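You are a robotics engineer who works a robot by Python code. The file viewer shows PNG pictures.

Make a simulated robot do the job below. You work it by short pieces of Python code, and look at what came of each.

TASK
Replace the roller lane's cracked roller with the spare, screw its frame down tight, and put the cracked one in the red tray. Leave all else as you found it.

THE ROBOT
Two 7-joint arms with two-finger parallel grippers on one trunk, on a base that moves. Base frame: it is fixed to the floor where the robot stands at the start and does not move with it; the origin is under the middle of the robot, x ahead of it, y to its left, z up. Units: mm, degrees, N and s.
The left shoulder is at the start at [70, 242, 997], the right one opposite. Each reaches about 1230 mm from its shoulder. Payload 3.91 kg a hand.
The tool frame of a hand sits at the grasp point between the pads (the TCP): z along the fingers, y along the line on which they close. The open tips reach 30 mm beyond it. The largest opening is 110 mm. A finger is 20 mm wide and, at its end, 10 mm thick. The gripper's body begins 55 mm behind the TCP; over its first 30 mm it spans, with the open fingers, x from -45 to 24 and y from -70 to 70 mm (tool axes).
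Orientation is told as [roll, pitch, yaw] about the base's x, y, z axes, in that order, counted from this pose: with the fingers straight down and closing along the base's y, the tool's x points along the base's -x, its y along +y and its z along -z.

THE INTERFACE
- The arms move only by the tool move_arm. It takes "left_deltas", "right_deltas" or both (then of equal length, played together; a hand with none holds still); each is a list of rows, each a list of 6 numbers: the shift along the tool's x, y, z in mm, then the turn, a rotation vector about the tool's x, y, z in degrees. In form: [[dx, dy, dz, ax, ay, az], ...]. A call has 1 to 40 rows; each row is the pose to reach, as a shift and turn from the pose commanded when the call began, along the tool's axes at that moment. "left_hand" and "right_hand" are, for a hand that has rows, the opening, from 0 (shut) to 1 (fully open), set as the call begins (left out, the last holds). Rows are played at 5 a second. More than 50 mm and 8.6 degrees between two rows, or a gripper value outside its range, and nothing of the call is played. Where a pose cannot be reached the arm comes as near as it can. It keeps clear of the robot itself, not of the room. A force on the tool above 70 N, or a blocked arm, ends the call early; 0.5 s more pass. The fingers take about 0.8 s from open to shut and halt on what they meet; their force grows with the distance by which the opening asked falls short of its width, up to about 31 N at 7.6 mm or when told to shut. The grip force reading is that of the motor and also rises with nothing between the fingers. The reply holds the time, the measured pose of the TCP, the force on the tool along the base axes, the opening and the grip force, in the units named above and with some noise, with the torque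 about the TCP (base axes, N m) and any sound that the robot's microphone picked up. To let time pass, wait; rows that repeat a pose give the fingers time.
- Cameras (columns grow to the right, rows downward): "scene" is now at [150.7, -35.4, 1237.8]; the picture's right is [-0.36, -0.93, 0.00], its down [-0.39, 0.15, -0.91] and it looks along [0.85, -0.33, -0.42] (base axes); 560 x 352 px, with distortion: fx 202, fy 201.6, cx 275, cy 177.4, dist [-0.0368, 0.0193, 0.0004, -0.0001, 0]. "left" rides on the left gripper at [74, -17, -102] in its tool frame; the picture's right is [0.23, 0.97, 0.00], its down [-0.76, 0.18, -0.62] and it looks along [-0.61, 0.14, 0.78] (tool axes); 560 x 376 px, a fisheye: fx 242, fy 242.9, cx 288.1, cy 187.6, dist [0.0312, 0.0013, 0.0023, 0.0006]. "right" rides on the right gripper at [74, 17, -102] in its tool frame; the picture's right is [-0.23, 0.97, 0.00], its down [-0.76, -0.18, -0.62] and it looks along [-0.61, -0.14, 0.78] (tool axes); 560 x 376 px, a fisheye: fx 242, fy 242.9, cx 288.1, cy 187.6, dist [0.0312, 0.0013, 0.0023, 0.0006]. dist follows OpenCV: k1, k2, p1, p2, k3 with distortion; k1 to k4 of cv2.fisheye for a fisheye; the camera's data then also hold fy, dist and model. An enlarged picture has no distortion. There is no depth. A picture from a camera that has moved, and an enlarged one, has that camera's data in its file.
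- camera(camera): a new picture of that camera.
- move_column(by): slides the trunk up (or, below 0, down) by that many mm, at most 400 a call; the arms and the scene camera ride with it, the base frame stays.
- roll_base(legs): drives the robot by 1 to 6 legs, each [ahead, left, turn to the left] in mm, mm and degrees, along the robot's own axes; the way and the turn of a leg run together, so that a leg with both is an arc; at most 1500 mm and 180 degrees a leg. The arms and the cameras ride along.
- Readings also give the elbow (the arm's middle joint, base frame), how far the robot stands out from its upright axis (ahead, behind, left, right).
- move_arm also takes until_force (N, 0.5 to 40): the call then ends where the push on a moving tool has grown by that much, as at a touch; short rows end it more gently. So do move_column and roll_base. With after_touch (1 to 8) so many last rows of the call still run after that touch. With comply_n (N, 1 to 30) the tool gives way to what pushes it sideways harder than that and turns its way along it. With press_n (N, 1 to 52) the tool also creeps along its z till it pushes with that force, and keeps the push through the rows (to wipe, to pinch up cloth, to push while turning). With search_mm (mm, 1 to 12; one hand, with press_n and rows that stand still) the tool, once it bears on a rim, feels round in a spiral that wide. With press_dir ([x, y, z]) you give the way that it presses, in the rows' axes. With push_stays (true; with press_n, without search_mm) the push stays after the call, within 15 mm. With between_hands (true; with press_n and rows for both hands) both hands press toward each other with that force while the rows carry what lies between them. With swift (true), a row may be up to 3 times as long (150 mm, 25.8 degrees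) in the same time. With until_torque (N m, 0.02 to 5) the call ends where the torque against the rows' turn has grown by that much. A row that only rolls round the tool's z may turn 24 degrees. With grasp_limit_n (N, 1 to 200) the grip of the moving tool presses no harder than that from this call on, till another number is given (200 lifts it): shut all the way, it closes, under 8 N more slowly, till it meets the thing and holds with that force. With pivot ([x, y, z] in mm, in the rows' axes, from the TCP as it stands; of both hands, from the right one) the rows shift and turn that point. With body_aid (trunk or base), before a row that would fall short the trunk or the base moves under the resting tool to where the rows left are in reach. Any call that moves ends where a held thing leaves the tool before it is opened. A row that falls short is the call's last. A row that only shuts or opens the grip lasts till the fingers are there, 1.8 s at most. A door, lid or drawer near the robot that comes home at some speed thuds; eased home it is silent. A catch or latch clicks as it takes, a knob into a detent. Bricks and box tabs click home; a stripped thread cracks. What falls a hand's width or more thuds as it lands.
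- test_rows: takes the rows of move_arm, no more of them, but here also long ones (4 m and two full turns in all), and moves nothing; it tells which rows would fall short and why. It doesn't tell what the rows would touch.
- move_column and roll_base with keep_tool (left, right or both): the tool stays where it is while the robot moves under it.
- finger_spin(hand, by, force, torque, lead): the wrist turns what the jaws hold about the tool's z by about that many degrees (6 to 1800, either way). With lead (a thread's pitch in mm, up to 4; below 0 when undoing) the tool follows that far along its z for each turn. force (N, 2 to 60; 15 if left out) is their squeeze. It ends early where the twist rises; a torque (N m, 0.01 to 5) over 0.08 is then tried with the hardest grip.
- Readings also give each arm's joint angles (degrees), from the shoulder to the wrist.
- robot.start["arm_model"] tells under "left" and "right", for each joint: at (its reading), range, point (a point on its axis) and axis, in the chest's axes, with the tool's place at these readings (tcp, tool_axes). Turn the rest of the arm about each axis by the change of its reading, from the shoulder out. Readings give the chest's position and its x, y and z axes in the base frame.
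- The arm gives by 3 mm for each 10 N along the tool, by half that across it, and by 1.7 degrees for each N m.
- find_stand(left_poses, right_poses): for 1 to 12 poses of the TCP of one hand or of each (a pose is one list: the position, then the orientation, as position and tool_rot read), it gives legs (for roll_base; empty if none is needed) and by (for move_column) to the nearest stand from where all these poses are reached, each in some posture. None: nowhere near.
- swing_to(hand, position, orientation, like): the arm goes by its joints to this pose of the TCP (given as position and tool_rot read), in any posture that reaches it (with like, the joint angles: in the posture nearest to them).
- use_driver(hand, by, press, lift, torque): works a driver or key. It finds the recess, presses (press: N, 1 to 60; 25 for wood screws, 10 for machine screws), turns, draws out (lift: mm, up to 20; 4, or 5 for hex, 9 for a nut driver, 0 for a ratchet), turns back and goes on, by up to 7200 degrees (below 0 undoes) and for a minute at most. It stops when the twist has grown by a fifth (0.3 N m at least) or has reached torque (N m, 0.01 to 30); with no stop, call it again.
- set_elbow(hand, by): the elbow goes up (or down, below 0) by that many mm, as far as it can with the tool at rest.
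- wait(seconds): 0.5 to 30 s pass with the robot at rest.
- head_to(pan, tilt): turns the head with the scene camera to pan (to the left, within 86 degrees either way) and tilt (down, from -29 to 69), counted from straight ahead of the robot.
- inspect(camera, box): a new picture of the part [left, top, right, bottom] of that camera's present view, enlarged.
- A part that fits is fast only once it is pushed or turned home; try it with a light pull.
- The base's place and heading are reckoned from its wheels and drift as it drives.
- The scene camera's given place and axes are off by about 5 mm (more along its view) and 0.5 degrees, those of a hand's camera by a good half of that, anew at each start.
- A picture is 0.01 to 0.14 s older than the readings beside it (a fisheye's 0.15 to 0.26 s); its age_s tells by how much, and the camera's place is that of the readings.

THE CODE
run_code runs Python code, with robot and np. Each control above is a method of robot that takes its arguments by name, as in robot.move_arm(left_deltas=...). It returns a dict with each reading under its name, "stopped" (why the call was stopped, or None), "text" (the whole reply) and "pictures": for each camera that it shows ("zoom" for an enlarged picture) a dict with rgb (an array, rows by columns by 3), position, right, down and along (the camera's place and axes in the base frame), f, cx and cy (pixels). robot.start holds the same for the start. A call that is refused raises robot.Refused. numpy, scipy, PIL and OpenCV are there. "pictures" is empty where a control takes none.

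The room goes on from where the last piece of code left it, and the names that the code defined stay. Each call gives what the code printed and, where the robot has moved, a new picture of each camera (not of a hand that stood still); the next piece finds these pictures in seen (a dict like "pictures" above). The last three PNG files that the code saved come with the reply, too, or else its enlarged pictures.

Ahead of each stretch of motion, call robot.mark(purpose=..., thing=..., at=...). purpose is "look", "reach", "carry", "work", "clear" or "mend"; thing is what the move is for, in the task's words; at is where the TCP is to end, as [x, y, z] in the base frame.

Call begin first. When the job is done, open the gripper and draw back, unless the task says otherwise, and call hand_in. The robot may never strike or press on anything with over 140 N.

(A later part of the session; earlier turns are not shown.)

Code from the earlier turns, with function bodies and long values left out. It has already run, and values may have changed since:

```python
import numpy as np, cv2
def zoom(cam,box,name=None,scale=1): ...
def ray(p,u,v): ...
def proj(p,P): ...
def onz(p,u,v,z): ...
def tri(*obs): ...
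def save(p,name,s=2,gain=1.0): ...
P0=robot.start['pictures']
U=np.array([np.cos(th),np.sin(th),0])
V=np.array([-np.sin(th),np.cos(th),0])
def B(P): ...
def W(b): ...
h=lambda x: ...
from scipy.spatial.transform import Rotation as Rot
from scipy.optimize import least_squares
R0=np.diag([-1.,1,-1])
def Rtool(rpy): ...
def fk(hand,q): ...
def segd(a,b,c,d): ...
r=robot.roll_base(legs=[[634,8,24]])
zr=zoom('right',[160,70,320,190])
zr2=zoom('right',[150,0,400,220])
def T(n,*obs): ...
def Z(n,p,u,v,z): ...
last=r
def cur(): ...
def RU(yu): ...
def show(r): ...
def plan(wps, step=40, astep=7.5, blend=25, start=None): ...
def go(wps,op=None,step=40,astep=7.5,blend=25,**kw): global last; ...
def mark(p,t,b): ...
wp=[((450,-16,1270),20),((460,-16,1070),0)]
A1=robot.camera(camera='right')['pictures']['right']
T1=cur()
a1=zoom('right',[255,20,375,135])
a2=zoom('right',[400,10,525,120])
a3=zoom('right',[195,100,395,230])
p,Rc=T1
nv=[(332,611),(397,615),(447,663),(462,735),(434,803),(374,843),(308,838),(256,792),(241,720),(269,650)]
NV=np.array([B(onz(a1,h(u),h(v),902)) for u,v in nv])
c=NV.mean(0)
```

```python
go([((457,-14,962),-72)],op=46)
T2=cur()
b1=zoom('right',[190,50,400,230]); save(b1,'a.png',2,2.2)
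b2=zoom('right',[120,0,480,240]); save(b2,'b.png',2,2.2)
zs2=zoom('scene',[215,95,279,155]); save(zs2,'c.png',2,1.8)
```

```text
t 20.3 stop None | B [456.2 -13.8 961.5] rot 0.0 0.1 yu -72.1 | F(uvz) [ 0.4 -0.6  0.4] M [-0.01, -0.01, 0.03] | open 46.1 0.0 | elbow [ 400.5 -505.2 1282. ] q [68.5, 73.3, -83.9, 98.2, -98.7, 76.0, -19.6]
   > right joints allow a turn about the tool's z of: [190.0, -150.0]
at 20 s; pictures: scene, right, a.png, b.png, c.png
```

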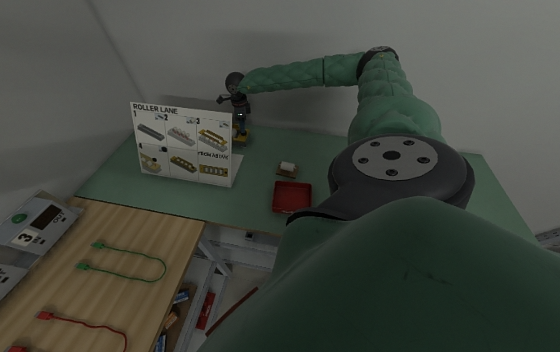

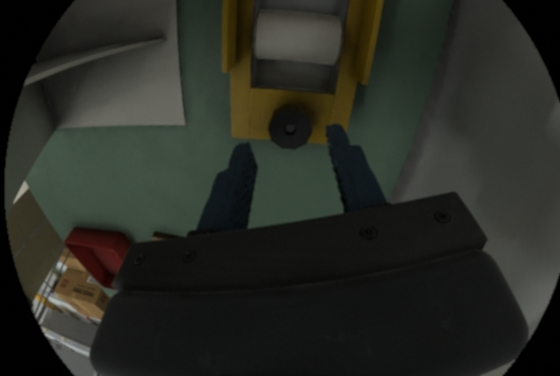

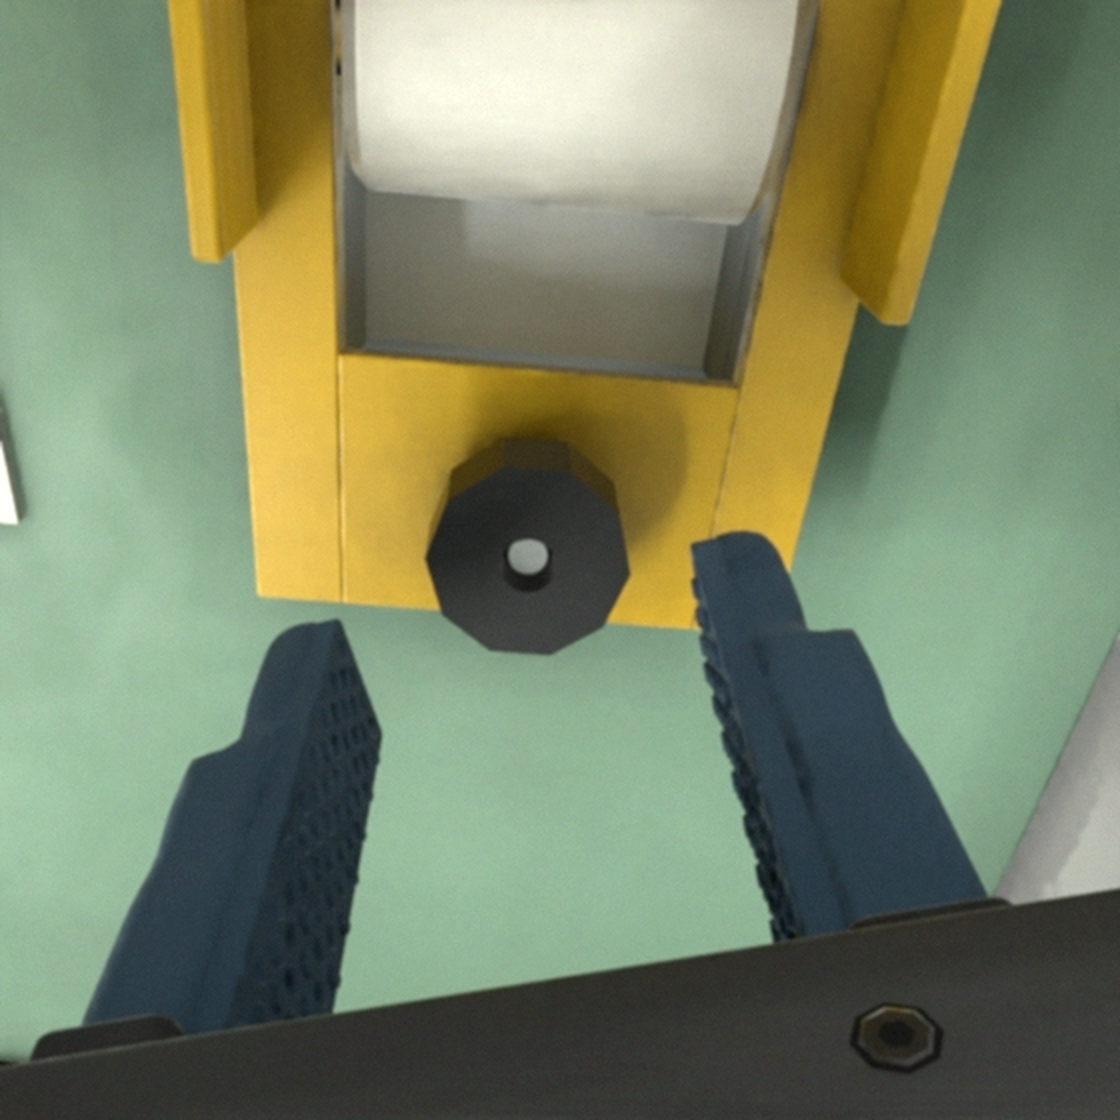

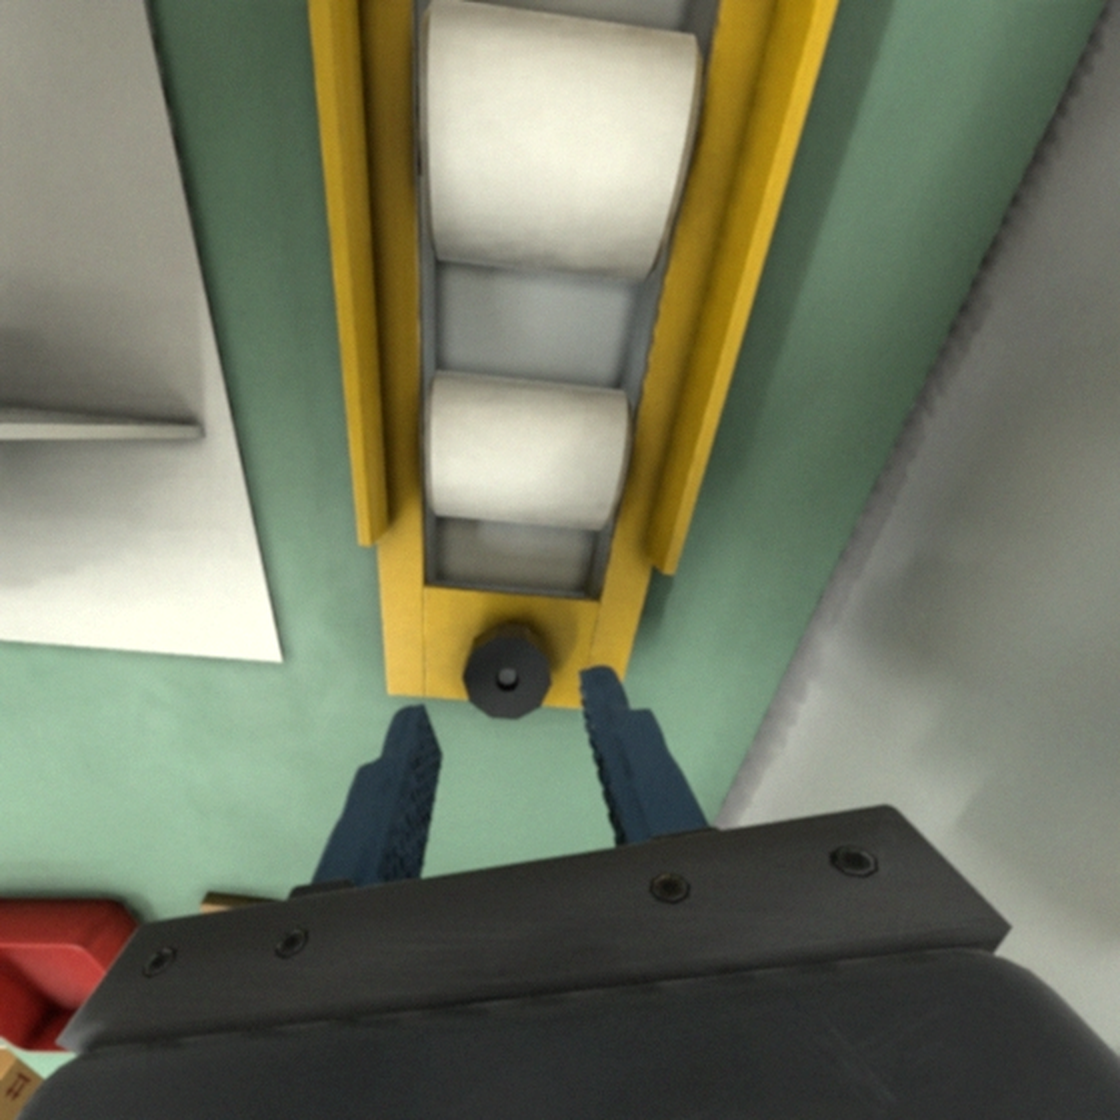

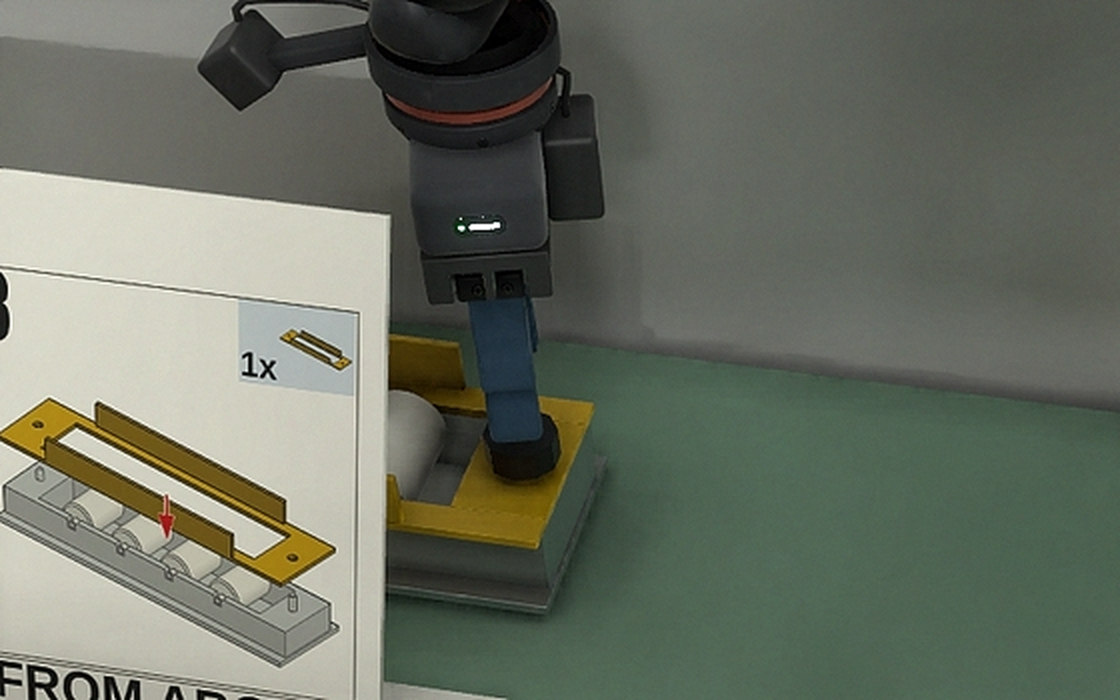

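```python
def CR(p): return np.stack([p['right'],p['down'],p['along']],1)
rr=robot.camera(camera='right'); print(rr.keys()); 
for p,(t,Rm) in [(P0['right'],(np.array(robot.start['right_position']),Rtool(robot.start['right_tool_rot']))),(a1,T1),(b1,T2),(zr,(np.array(r['right_position']),Rtool(r['right_tool_rot'])))]:
    print((Rm.T@(p['position']-t)).round(2),(Rm.T@CR(p)).round(4).tolist())
tm=np.array([74.4,16.8,-102.]); Rm_=Rot.from_matrix([Rtool(robot.start['right_tool_rot']).T@CR(P0['right']),T2[1].T@CR(b1),Rtool(r['right_tool_rot']).T@CR(zr)]).mean().as_matrix()
def toolpose(p): Rt=CR(p)@Rm_.T; return np.array(p['position'])-Rt@tm,Rt
def corr(p,c):
    q=dict(p); Rc=CR(p); q['position']=np.array(p['position'])+Rc@c[:3]; Rn=Rc@Rot.from_rotvec(np.radians(c[3:6])).as_matrix(); q['right'],q['down'],q['along']=Rn.T; return q
OBS={'nut':[(zr,0,303,410),(a1,1,351,729),(b1,2,528,563)],
 'br':[(zr,0,212,440),(a1,1,301,1008)],
 'fr':[(a1,1,151,378),(b1,2,258,597)],
 'w1':[(zr,0,418,394),(a1,1,472,423),(b1,2,340,355)],
 'w2':[(zr,0,325,495),(a1,1,538,866),(b1,2,738,388)],
 's1':[(a1,1,181,497),(b1,2,342,603)],
 's2':[(a1,1,283,923),(b1,2,692,629)],
 'rbr':[(zr,0,317,570),(a1,1,675,990),(b1,2,908,325)],
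 'rfr':[(a1,1,604,311),(b1,2,220,263)],
 'bl':[(zr,0,793,949),(a2,1,610,961)],
 'rbl':[(zr,0,710,905),(a2,1,499,1010)],
 'w3':[(zr,0,757,880),(a2,1,509,945)]}
nb=[(426,556),(449,498),(506,467),(570,472),(617,510),(630,572),(607,625),(551,655),(487,650),(441,612)]
for i in range(10): OBS['n%d'%i]=[(a1,1)+nv[i],(b1,2)+nb[i]]
FT=[(a3,55.9,1,-1,274,466),(a3,55.9,-1,-1,326,596),(a3,55.9,1,1,757,364),(b1,46.1,1,-1,339,619),(b1,46.1,-1,-1,382,735),(b1,46.1,1,1,692,545),(zr,109.8,1,-1,386,756),(zr,109.8,-1,-1,459,900),(zr2,109.8,1,1,944,686),(zr2,109.8,-1,1,942,781)]
def BA(OBS,FT,nview):
    names=list(OBS); X0=[tri(*[(p,h(u),h(v)) for p,_,u,v in OBS[n]])[0] for n in names]
    def res(x):
        c=x[:6]; a,d,zt=x[6:9]; vw=x[9:9+6*nview].reshape(-1,6); X=x[9+6*nview:].reshape(-1,3); o=[c[:3]/3,c[3:]/0.35,[(a-10)/.7,d/.5,(zt-30)/1.],(vw[:,:3]/0.3).ravel(),(vw[:,3:]/0.06).ravel()]
        for n,P in zip(names,X):
            for p,k,u,v in OBS[n]: o.append((proj(corr(p,c+vw[k]),P)[0]-[h(u),h(v)])/0.8)
        for p,op,sx,sy,u,v in FT:
            t,Rt=toolpose(p); o.append((proj(corr(p,c),t+Rt@np.array([sx*a,sy*(op/2+d),zt]))[0]-[h(u),h(v)])/1.2)
        return np.concatenate(o)
    s=least_squares(res,np.r_[np.zeros(6),10,0,30,np.zeros(6*nview),np.ravel(X0)])
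    sd=np.sqrt(np.diag(np.linalg.inv(s.jac.T@s.jac)))
    print('cost',s.cost,len(s.fun),'c',s.x[:9].round(2),sd[:9].round(2)); print(s.x[9:9+6*nview].reshape(-1,6).round(2))
    X=s.x[9+6*nview:].reshape(-1,3)
    for n,P,e in zip(names,X,sd[9+6*nview:].reshape(-1,3)): print(n,B(P),e.round(1))
    return s.x[:6],dict(zip(names,X))
cc,PX=BA(OBS,FT,3)
print(B(toolpose(b1)[0]))
```

```text
dict_keys(['stopped', 'text', 'taken', 'pictures'])
[  74.73   16.47 -102.  ] [[-0.2256, -0.7633, -0.6055], [0.9742, -0.1773, -0.1395], [-0.0008, -0.6213, 0.7836]]
[  75.78   16.47 -101.56] [[-0.2278, -0.7604, -0.6082], [0.9738, -0.1773, -0.1429], [0.0009, -0.6247, 0.7808]]
[  73.39   17.61 -101.07] [[-0.2264, -0.7613, -0.6075], [0.974, -0.1777, -0.1404], [-0.0011, -0.6235, 0.7817]]
[  76.02   16.68 -103.44] [[-0.2266, -0.7612, -0.6076], [0.974, -0.1763, -0.1423], [0.0012, -0.6239, 0.7814]]
cost 18.892034571135458 143 c [-0.57  2.46  1.22  0.07 -0.09 -0.06  9.54  0.94 30.07] [0.32 0.66 1.08 0.12 0.11 0.12 0.12 0.22 0.95]
[[ 0.05 -0.08 -0.03  0.03  0.01  0.04]
 [-0.18  0.05  0.27 -0.03 -0.03 -0.04]
 [-0.05 -0.07 -0.32  0.02 -0.    0.  ]]
nut [457.6 -14.  905. ] [0.4 0.5 1.5]
br [501.4 -31.6 893.5] [1.4 1.6 4.8]
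fr [411.5 -31.8 888.5] [0.4 0.5 1.6]
w1 [426.5  10.1 888.7] [0.4 0.4 1.5]
w2 [488.4  10.3 888.8] [0.4 0.6 1.8]
s1 [426.2 -31.7 888.7] [0.4 0.5 1.6]
s2 [488.8 -31.7 888.4] [0.4 0.7 1.7]
rbr [503.1  26.7 913.1] [0.5 0.6 1.7]
rfr [415.1  26.6 913.1] [0.4 0.4 1.4]
bl [503.3 304.9 889.5] [2.  1.2 2.3]
rbl [504.8 249.9 909.3] [1.8 1.  2.3]
w3 [487.9 262.9 888.6] [1.8 1.1 2.4]
n0 [441.6 -13.2 906.8] [0.4 0.5 1.5]
n1 [444.6  -4.7 904.4] [0.4 0.5 1.5]
n2 [4.525e+02 9.000e-01 9.042e+02] [0.4 0.5 1.6]
n3 [462.    1.3 905.6] [0.4 0.5 1.6]
n4 [470.2  -4.1 905.4] [0.4 0.5 1.6]
n5 [473.7 -13.9 905.8] [0.4 0.6 1.6]
n6 [471.2 -23.4 905.3] [0.4 0.6 1.6]
n7 [462.7 -29.2 906.1] [0.4 0.5 1.5]
n8 [452.3 -28.8 907. ] [0.4 0.5 1.5]
n9 [444.5 -22.8 906.5] [0.4 0.5 1.5]
[457.3 -14.6 960.6]
at 20 s; pictures: none, as the robot has not moved
```

```python
import time
def settle(s=1.0):
    time.sleep(s); p=robot.camera(camera='right')['pictures']['right']; t,Rt=toolpose(p)
    e=Rot.from_matrix(Rt@R0).as_euler('xyz',degrees=True); print('settled',B(t),(e+[0,0,38]).round(2))
    last['right_position']=list(t); last['right_tool_rot']=list(e); return p
for i in range(3): settle(0.3)
go([((457.6,-14,921.5),-72)],op=42,step=15,until_force=6)
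settle()
c1=zoom('right',[215,90,375,230]); save(c1,'a.png',2,2.2)
zs2=zoom('scene',[215,105,279,155]); save(zs2,'c.png',2,1.8)
```

```text
settled [457.3 -14.6 960.6] [ 4.000e-02  5.000e-02 -7.212e+01]
settled [457.3 -14.6 960.6] [ 4.000e-02  5.000e-02 -7.212e+01]
settled [457.3 -14.6 960.6] [ 4.000e-02  5.000e-02 -7.212e+01]
t 22.2 stop None | B [456.9 -14.1 921. ] rot -0.1 0.1 yu -72.1 | F(uvz) [-0.2  0.5  0.2] M [0.0, 0.0, 0.0] | open 42.1 0.1 | elbow [ 397.2 -494.  1270.1] q [65.9, 72.0, -84.6, 96.3, -99.8, 73.0, -19.9]
   > right joints allow a turn about the tool's z of: [190.0, -150.0]
settled [458.3 -14.9 920.9] [-9.000e-02  5.000e-02 -7.221e+01]
at 22 s; pictures: scene, right, a.png, c.png
```

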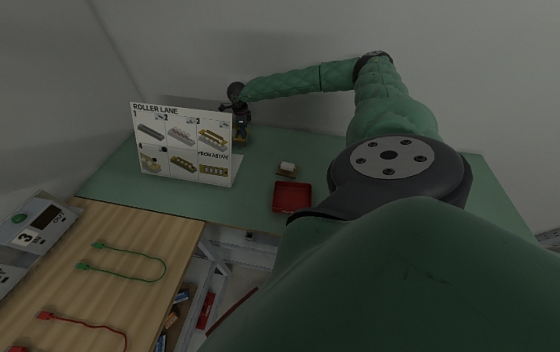

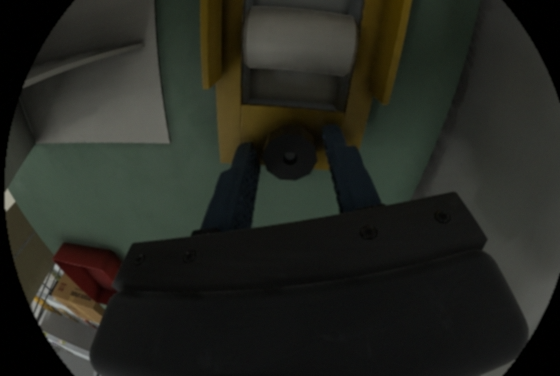

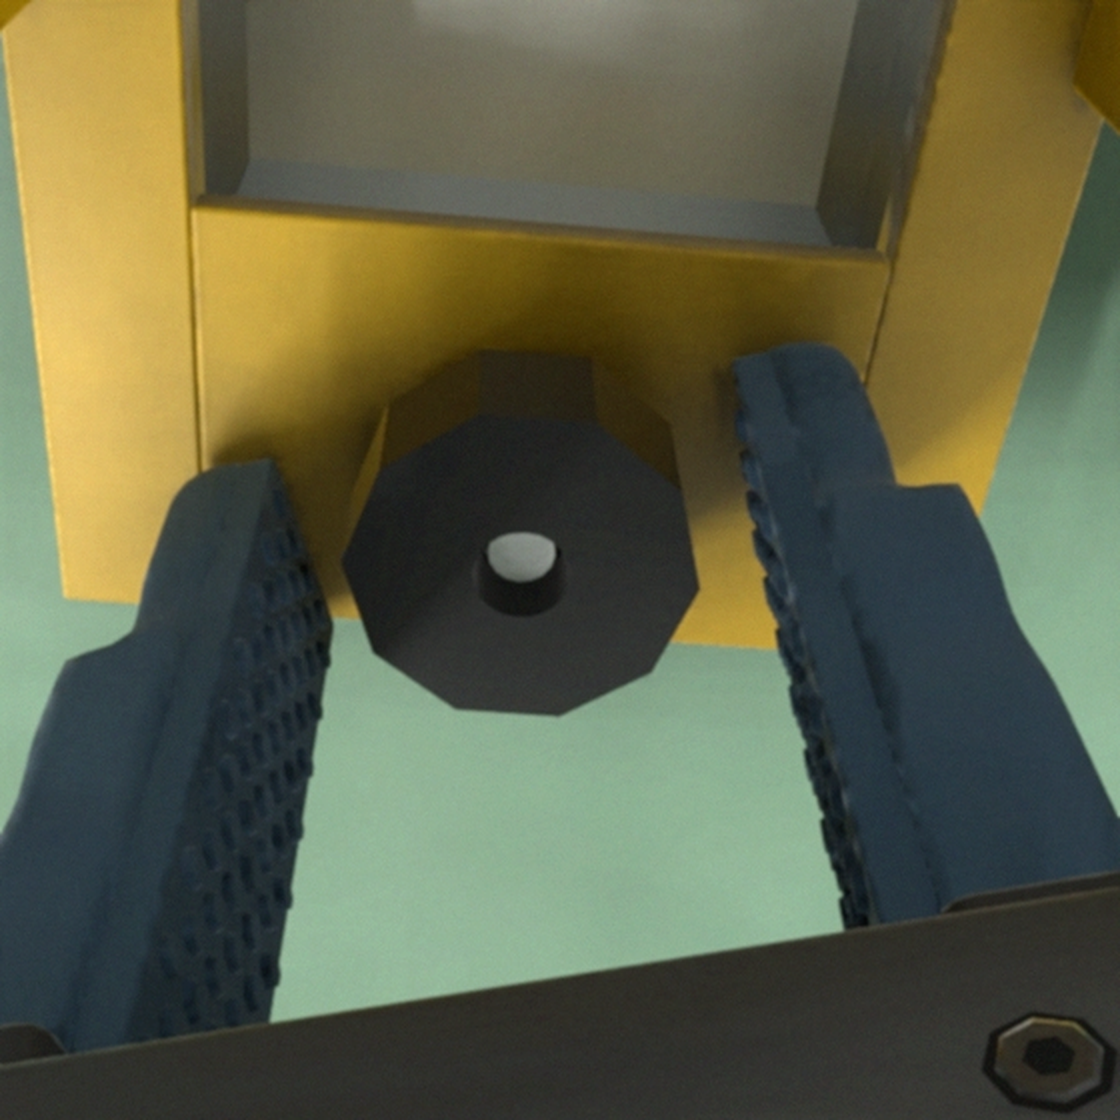

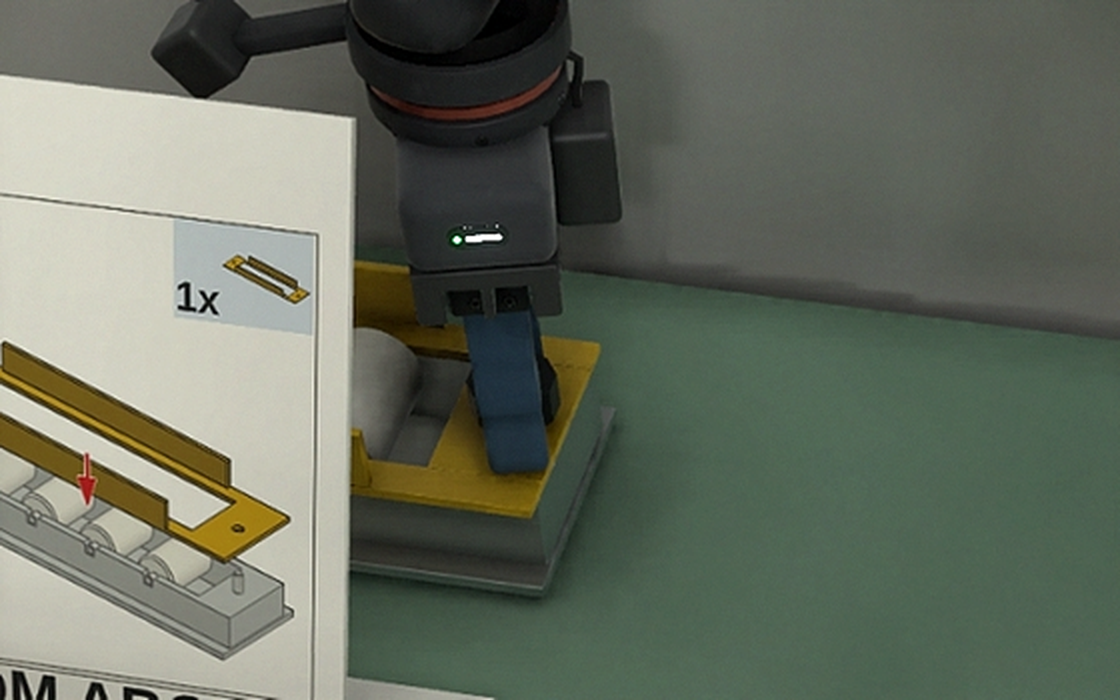

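```python
np.set_printoptions(suppress=True)
nc=[(341,561),(381,468),(480,416),(598,423),(681,488),(701,587),(656,673),(560,716),(453,709),(372,653)]
for i in range(10): OBS['n%d'%i].append((c1,3)+nc[i])
OBS['nut'].append((c1,3,521,573)); OBS['fr'].append((c1,3,63,598)); OBS['w1'].append((c1,3,193,206)); OBS['w2'].append((c1,3,891,263))
FT+=[(c1,42.1,1,-1,273,459),(c1,42.1,-1,-1,333,620),(c1,42.1,1,1,732,360)]
cc,PX=BA(OBS,FT,4)
nutc=np.mean([PX['n%d'%i] for i in range(10)],0); t,Rt=toolpose(c1); print('nut in tool',(Rt.T@(nutc-t)).round(2),B(nutc),np.mean([np.linalg.norm(PX['n%d'%i]-nutc) for i in range(10)]))
```

```text
cost 36.39695943243666 183 c [-0.44  2.49  1.23  0.04 -0.14 -0.01  9.49  0.88 30.08] [0.29 0.65 1.02 0.11 0.11 0.11 0.1  0.17 0.95]
[[ 0.04 -0.1  -0.05  0.04 -0.    0.04]
 [-0.28  0.11  0.34 -0.03 -0.06 -0.03]
 [ 0.19 -0.1  -0.18  0.03  0.02  0.03]
 [-0.29 -0.09 -0.25 -0.01 -0.01 -0.03]]
nut [457.9 -14.2 904.9] [0.3 0.4 1.3]
br [502.  -31.9 892.7] [1.3 1.6 4.8]
fr [411.8 -32.1 887.4] [0.4 0.4 1.3]
w1 [427.    9.9 887.6] [0.3 0.4 1.3]
w2 [488.9  10.  887.8] [0.3 0.5 1.5]
s1 [426.5 -31.9 888.3] [0.4 0.4 1.5]
s2 [489.2 -32.  888. ] [0.3 0.6 1.6]
rbr [503.7  26.4 912.7] [0.4 0.5 1.6]
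rfr [415.5  26.5 912.8] [0.3 0.4 1.3]
bl [504.2 305.  889.1] [2.  1.1 2.3]
rbl [505.6 249.9 909. ] [1.8 1.  2.3]
w3 [488.8 262.9 888.1] [1.8 1.  2.4]
n0 [442.  -13.4 906.4] [0.3 0.4 1.3]
n1 [445.   -4.9 904.6] [0.3 0.4 1.3]
n2 [453.    0.6 904.6] [0.3 0.4 1.3]
n3 [462.7   1.  905.2] [0.3 0.4 1.3]
n4 [470.6  -4.4 905.3] [0.3 0.5 1.3]
n5 [474.  -14.1 905.3] [0.3 0.5 1.3]
n6 [471.3 -23.6 905.5] [0.3 0.5 1.3]
n7 [463.  -29.5 905.4] [0.3 0.5 1.3]
n8 [452.7 -29.1 906. ] [0.3 0.4 1.3]
n9 [444.9 -23.  906.2] [0.3 0.4 1.3]
nut in tool [ 0.88 -0.11 15.41] [457.9 -14.1 905.5] 15.973656218181835
at 22 s; pictures: none, as the robot has not moved
```

```python
mark('work','frame nut',(457.8,-14,924))
last=robot.finger_spin(hand='right',by=-540,force=20,torque=1.0,lead=-2.0); show(last)
settle(0.3)
d1=zoom('right',[215,90,375,230]); save(d1,'a.png',2,2.2)
zs3=zoom('scene',[215,105,279,155]); save(zs3,'c.png',2,1.8)
```

```text
t 53.5 stop None | B [457.3 -13.7 925.8] rot 0.5 0.1 yu -72.0 | F(uvz) [-0.1 -0.2 -0.4] M [0.01, -0.02, 0.01] | open 48.1 0.1 | elbow [ 386.8 -508.1 1214.4] q [46.8, 70.3, -59.9, 96.8, -105.6, 79.9, -21.2]
   > left_mean force: [0.08, 0.05, 0.06]
   > right_mean force: [0.12, 0.16, -1.62]
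   > fingers rolled: -540.0
   > strokes: 5
settled [458.7 -14.9 925.7] [  0.52   0.15 -72.02]
at 54 s; pictures: scene, right, a.png, c.png
```

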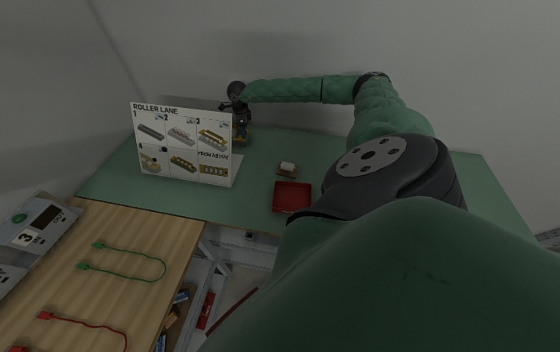

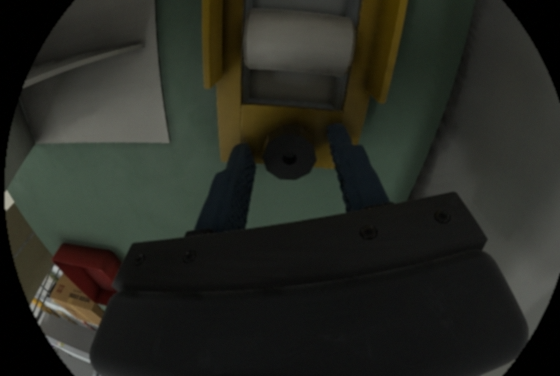

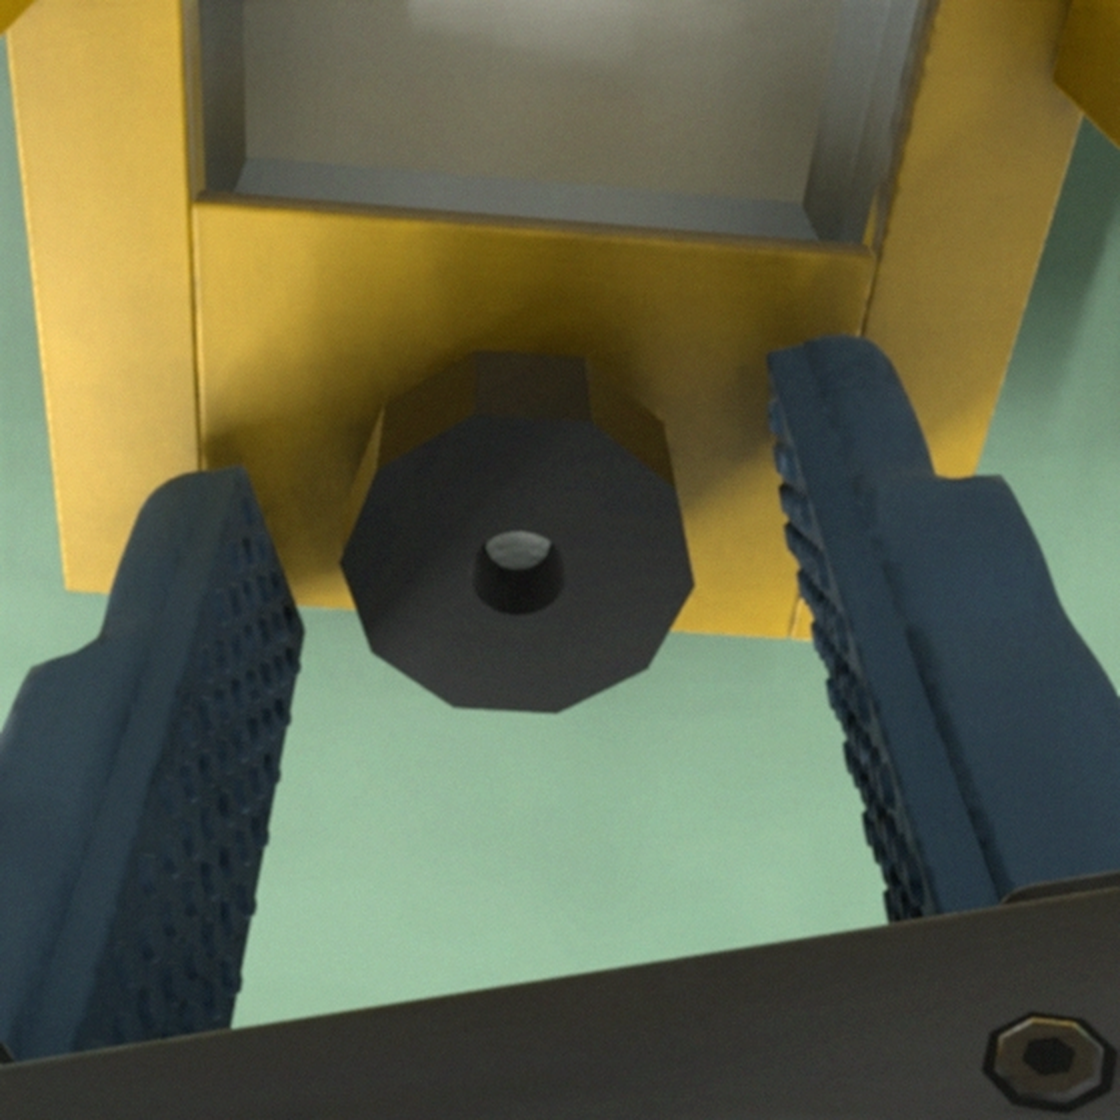

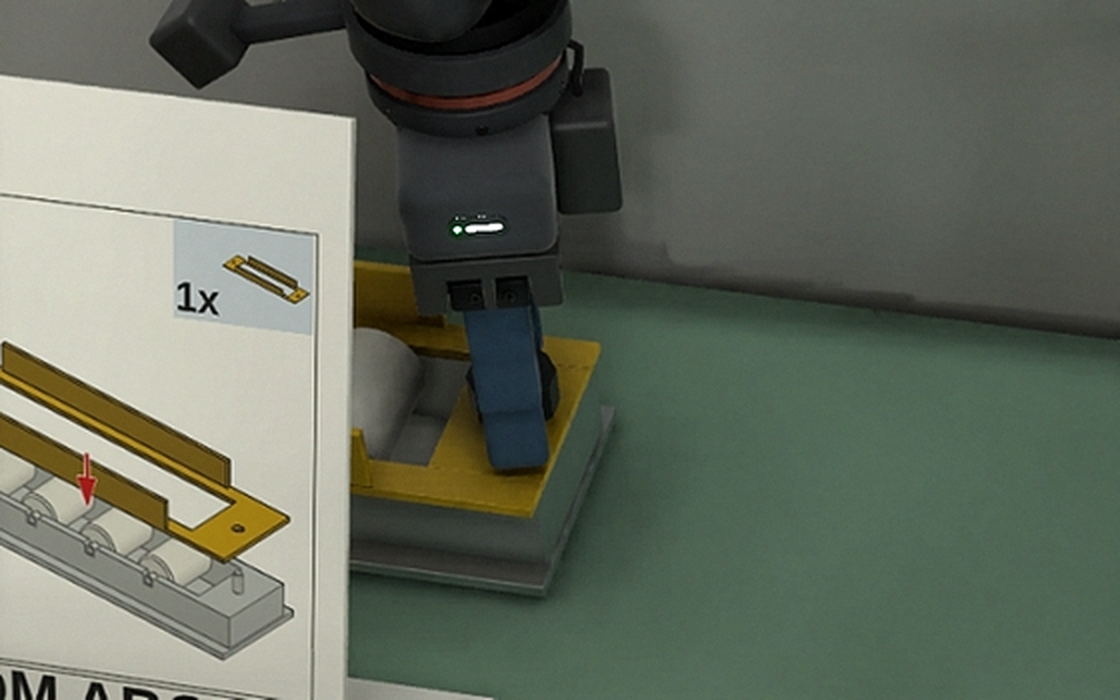

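```python
def fitrigid(p,P,uv,free=(0,1,2),yaw=True):
    P=np.array(P); c=P.mean(0); uv=h(np.array(uv,float)); q=corr(p,cc)
    def f(x):
        t=np.zeros(3); t[list(free)]=x[:-1]
        return np.r_[(proj(q,(P-c)@Rot.from_euler('z',x[-1],degrees=True).as_matrix().T+c+t[0]*U+t[1]*V+[0,0,t[2]])-uv).ravel(),0 if yaw else x[-1]*100]
    s=least_squares(f,np.zeros(len(free)+1)); return s.x.round(2),round(float(np.sqrt(np.mean(s.fun**2))),2)
NP=[nutc+16*(np.cos(np.radians(a))*U+np.sin(np.radians(a))*V) for a in 180-36*np.arange(10)]
nd=[(340,562),(378,469),(473,414),(591,421),(673,484),(695,582),(650,668),(557,713),(452,707),(371,653)]
print(fitrigid(c1,NP,nc),fitrigid(d1,NP,nd))
print(fitrigid(d1,[PX[k] for k in('fr','w1','w2','s2')],[(66,590),(192,203),(878,259),(791,638)]))
print(fitrigid(c1,NP,nc,free=(2,)),fitrigid(d1,NP,nd,free=(2,)))
```

```text
(array([ 0.31, -0.04,  0.16, -0.07]), 0.86) (array([ 0.54, -0.74,  3.36,  0.75]), 0.77)
(array([ 0.6 , -0.85,  1.18,  0.13]), 0.66)
(array([ 0.27, -0.11]), 1.47) (array([4.64, 0.69]), 2.05)
at 54 s; pictures: none, as the robot has not moved
```

```python
mark('work','frame nut',(457.8,-14,932))
last=robot.finger_spin(hand='right',by=-1800,force=20,torque=0.5,lead=-1.2); show(last)
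settle(0.3)
d2=zoom('right',[215,90,375,230]); save(d2,'a.png',2,2.2)
zs3=zoom('scene',[215,105,279,155]); save(zs3,'c.png',2,1.8)
```

```text
t 100.3 stop it has come off its thread and is still held | B [457.5 -13.2 934.8] rot 0.2 -0.3 yu 59.0 | F(uvz) [-0.7 -0.6 -0.8] M [0.0, 0.0, -0.01] | open 31.1 18.0 | elbow [ 383.1 -513.5 1208. ] q [44.6, 69.9, -56.1, 97.0, -105.6, 81.6, -152.7]
   > fingers rolled: -1030.0
   > strokes: 7
settled [457.3 -12.4 934.3] [ 0.21 -0.25 58.94]
at 100 s; pictures: scene, right, a.png, c.png
```

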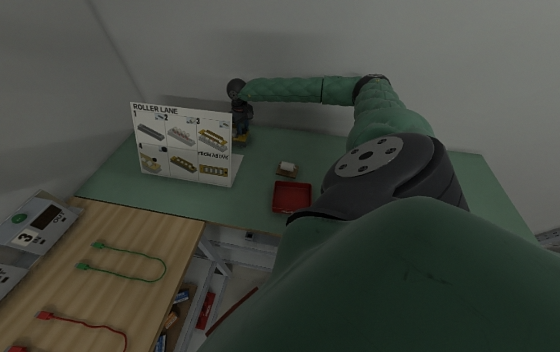

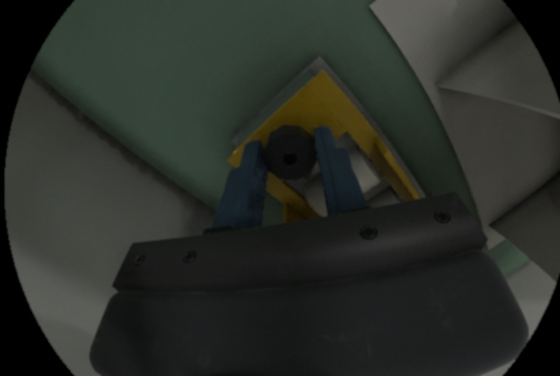

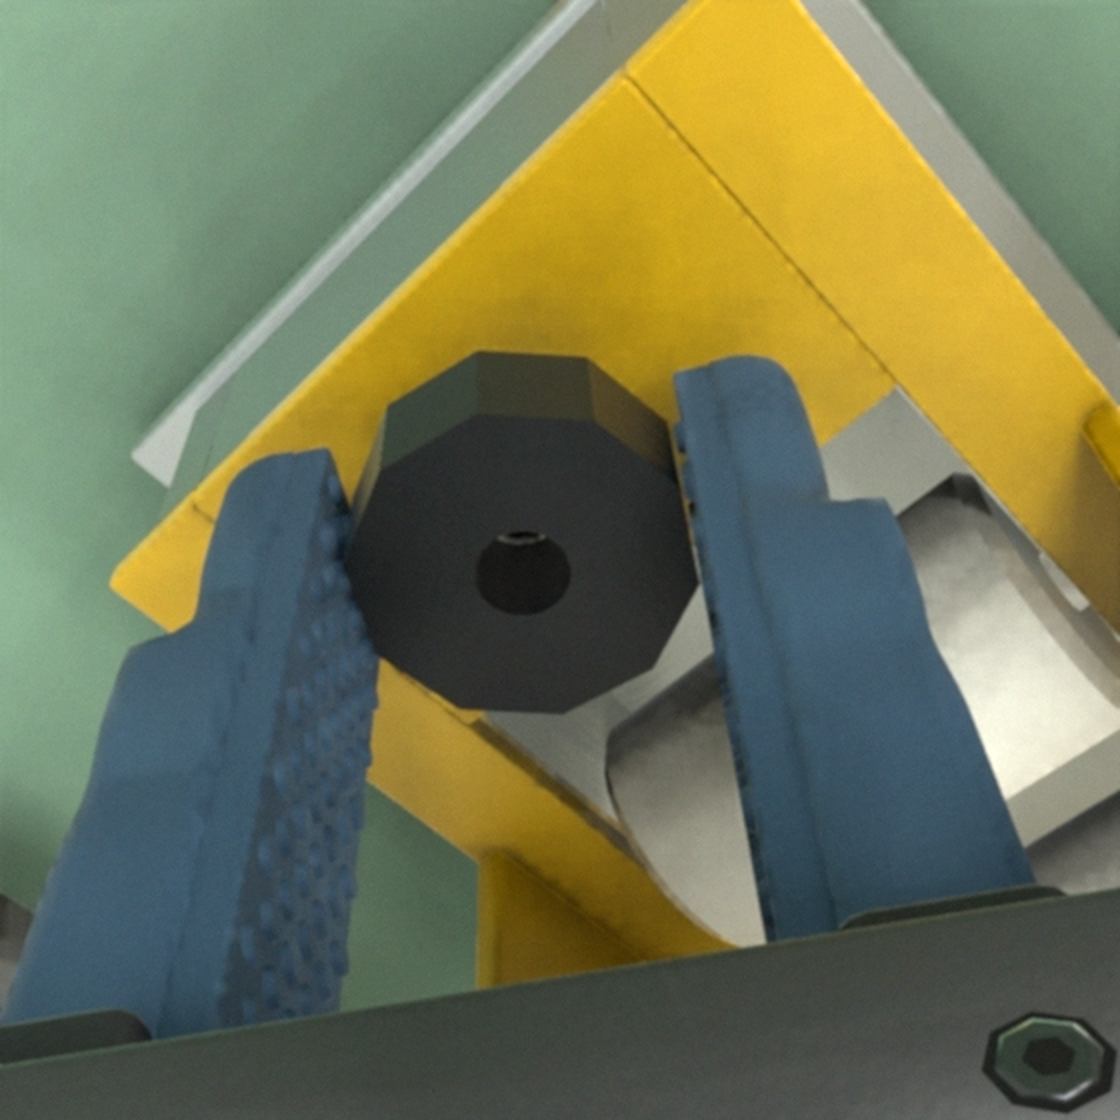

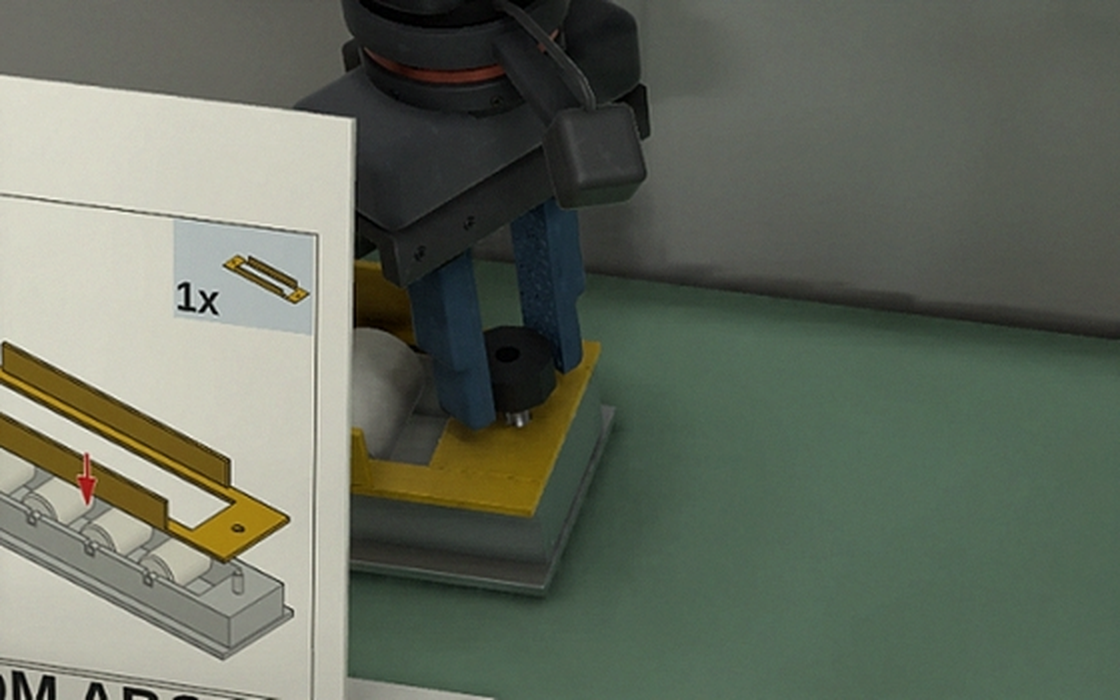

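```python
nut_off=dict(B=(457.5,-13.2,934.8),yu=59.0)
mark('carry','frame nut',(385,-140,883))
go([((457.3,-12.4,948),59)],step=10)
go([((457.3,-14,975),55),((385,-140,950),-18),((385,-140,897),-18)],blend=20)
settle(0.2)
e1=zoom('right',[150,0,470,240]); save(e1,'a.png',2,2.2)
zs3=zoom('scene',[215,105,315,185]); save(zs3,'c.png',2,1.8)
```

```text
t 101.3 stop None | B [457.8 -12.3 947.7] rot 0.3 -0.2 yu 59.0 | F(uvz) [ 0.4  0.2 -0.6] M [-0.02, 0.02, 0.02] | open 30.8 29.8 | elbow [ 384.2 -516.2 1211.2] q [45.2, 70.3, -55.7, 97.5, -105.0, 82.6, -152.6]
   > right joints allow a turn about the tool's z of: [330.0, -20.0]
t 104.4 stop None | B [ 385.9 -140.5  896.2] rot -0.3 -0.1 yu -17.5 | F(uvz) [-0.7  0.1 -0.7] M [0.02, 0.02, 0.0] | open 30.8 30.4 | elbow [ 367.2 -613.3 1271.9] q [31.3, 82.7, -56.2, 112.6, -106.4, 70.1, -69.1]
   > right joints allow a turn about the tool's z of: [240.0, -100.0]
settled [ 387.2 -139.9  896.7] [ -0.28  -0.25 -17.47]
at 104 s; pictures: scene, right, a.png, c.png
```

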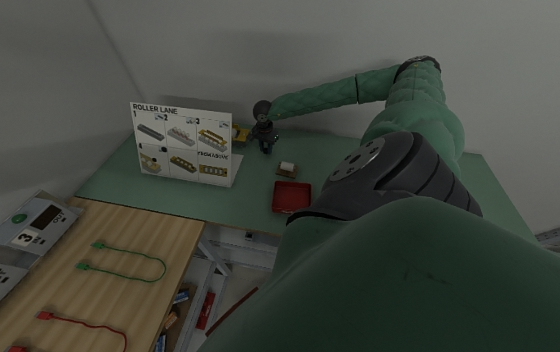

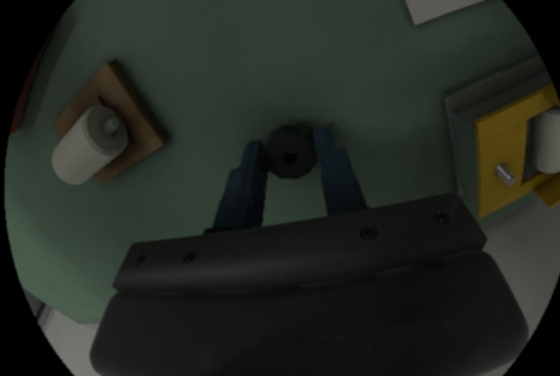

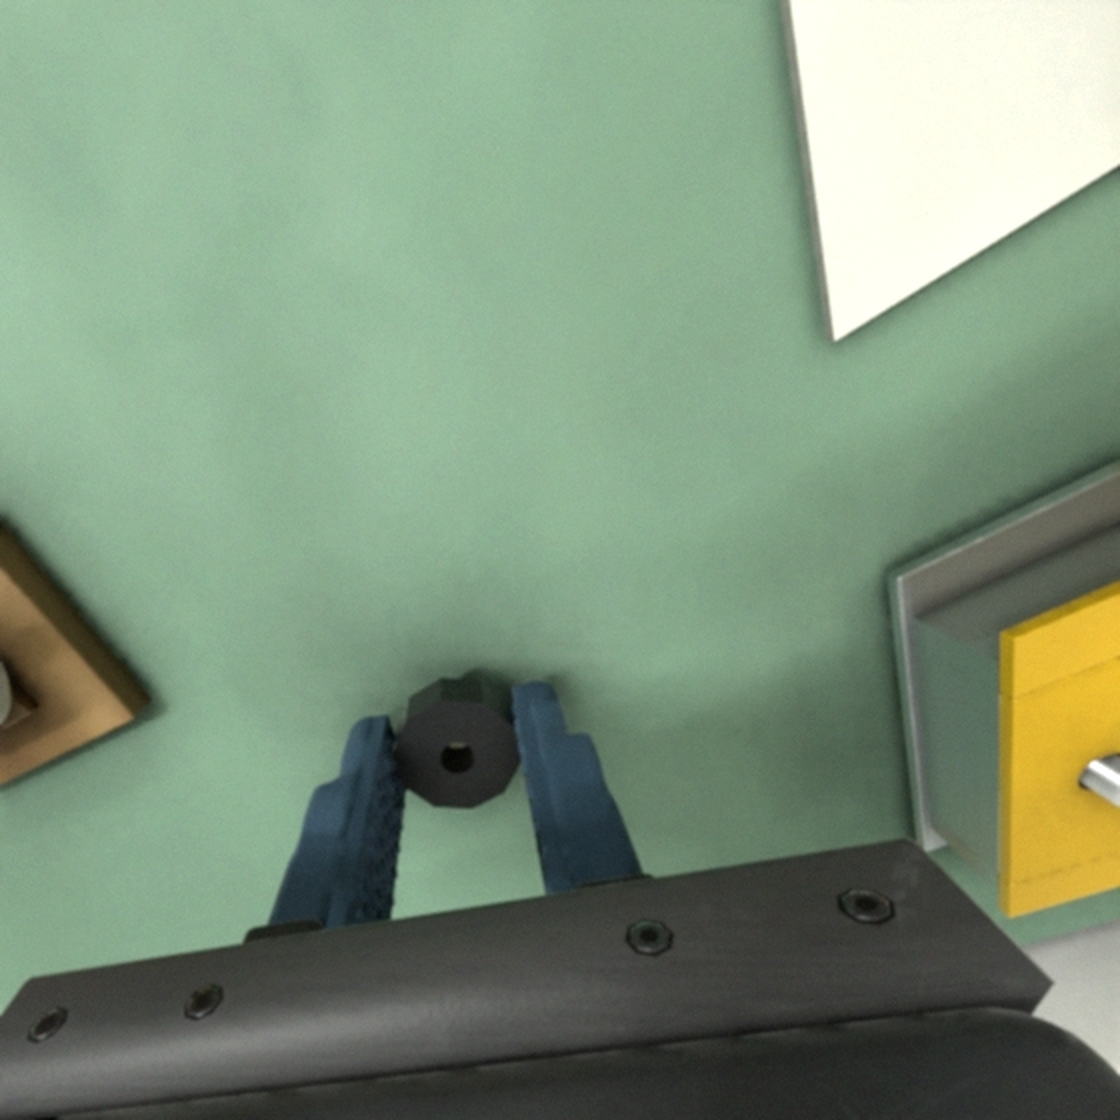

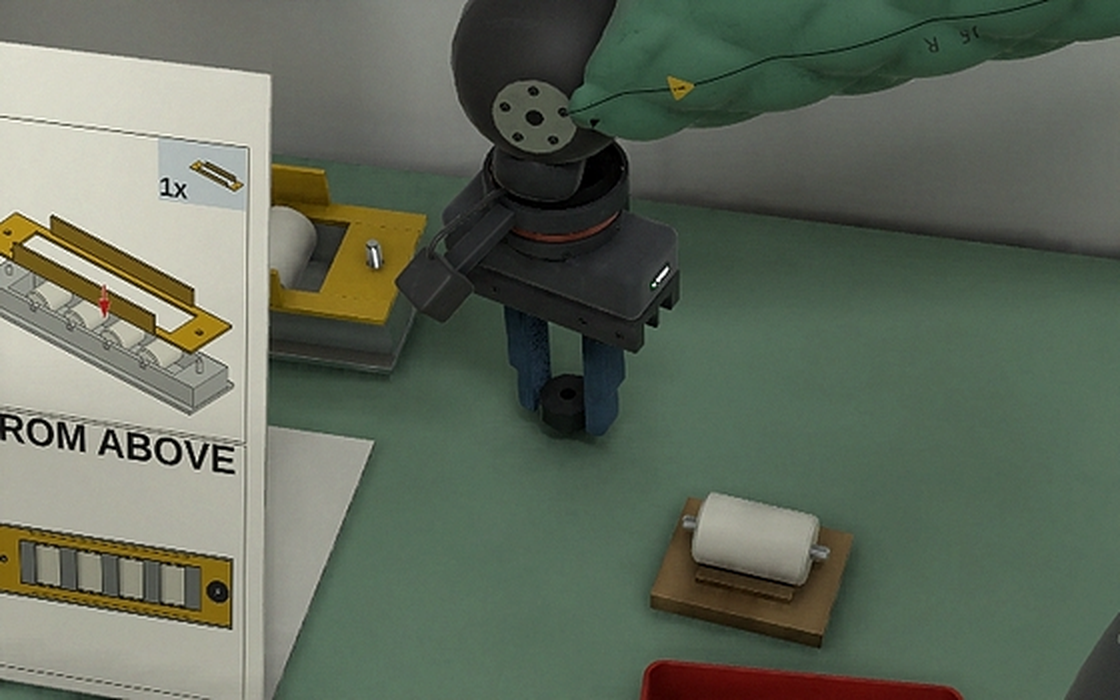

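```python
e2=zoom('right',[40,45,190,200]); e3=zoom('right',[465,120,545,220])
go([((387.2,-139.9,876),-18)],step=2.5,until_force=3)
nut_park=(B(last['right_position']),-18); print(nut_park)
save(e2,'a.png',2,2.2); save(e3,'b.png',2,2.2)
zs3=zoom('scene',[240,125,300,180]); save(zs3,'c.png',2,1.8)
```

```text
t 106.4 stop stopped in row 8 (right hand): the force on the tool changed by as much as was asked; the commanded pose now lies on the row's line, as far along as the tool got | B [ 386.1 -141.4  884.3] rot 0.0 0.0 yu -17.9 | F(uvz) [-0.2 -0.4 -0.4] M [-0.01, -0.02, -0.02] | open 30.8 30.0 | elbow [ 372.9 -613.9 1269.9] q [30.6, 82.4, -56.5, 112.2, -107.3, 68.7, -68.4]
   > right joints allow a turn about the tool's z of: [240.0, -100.0]
   > stopped in row 8 (right hand): the force on the tool changed by as much as was asked; the commanded pose now lies on the row's line, as far along as the tool got
(array([ 386.1, -141.4,  884.3]), -18)
at 106 s; pictures: scene, right, a.png, b.png, c.png
```

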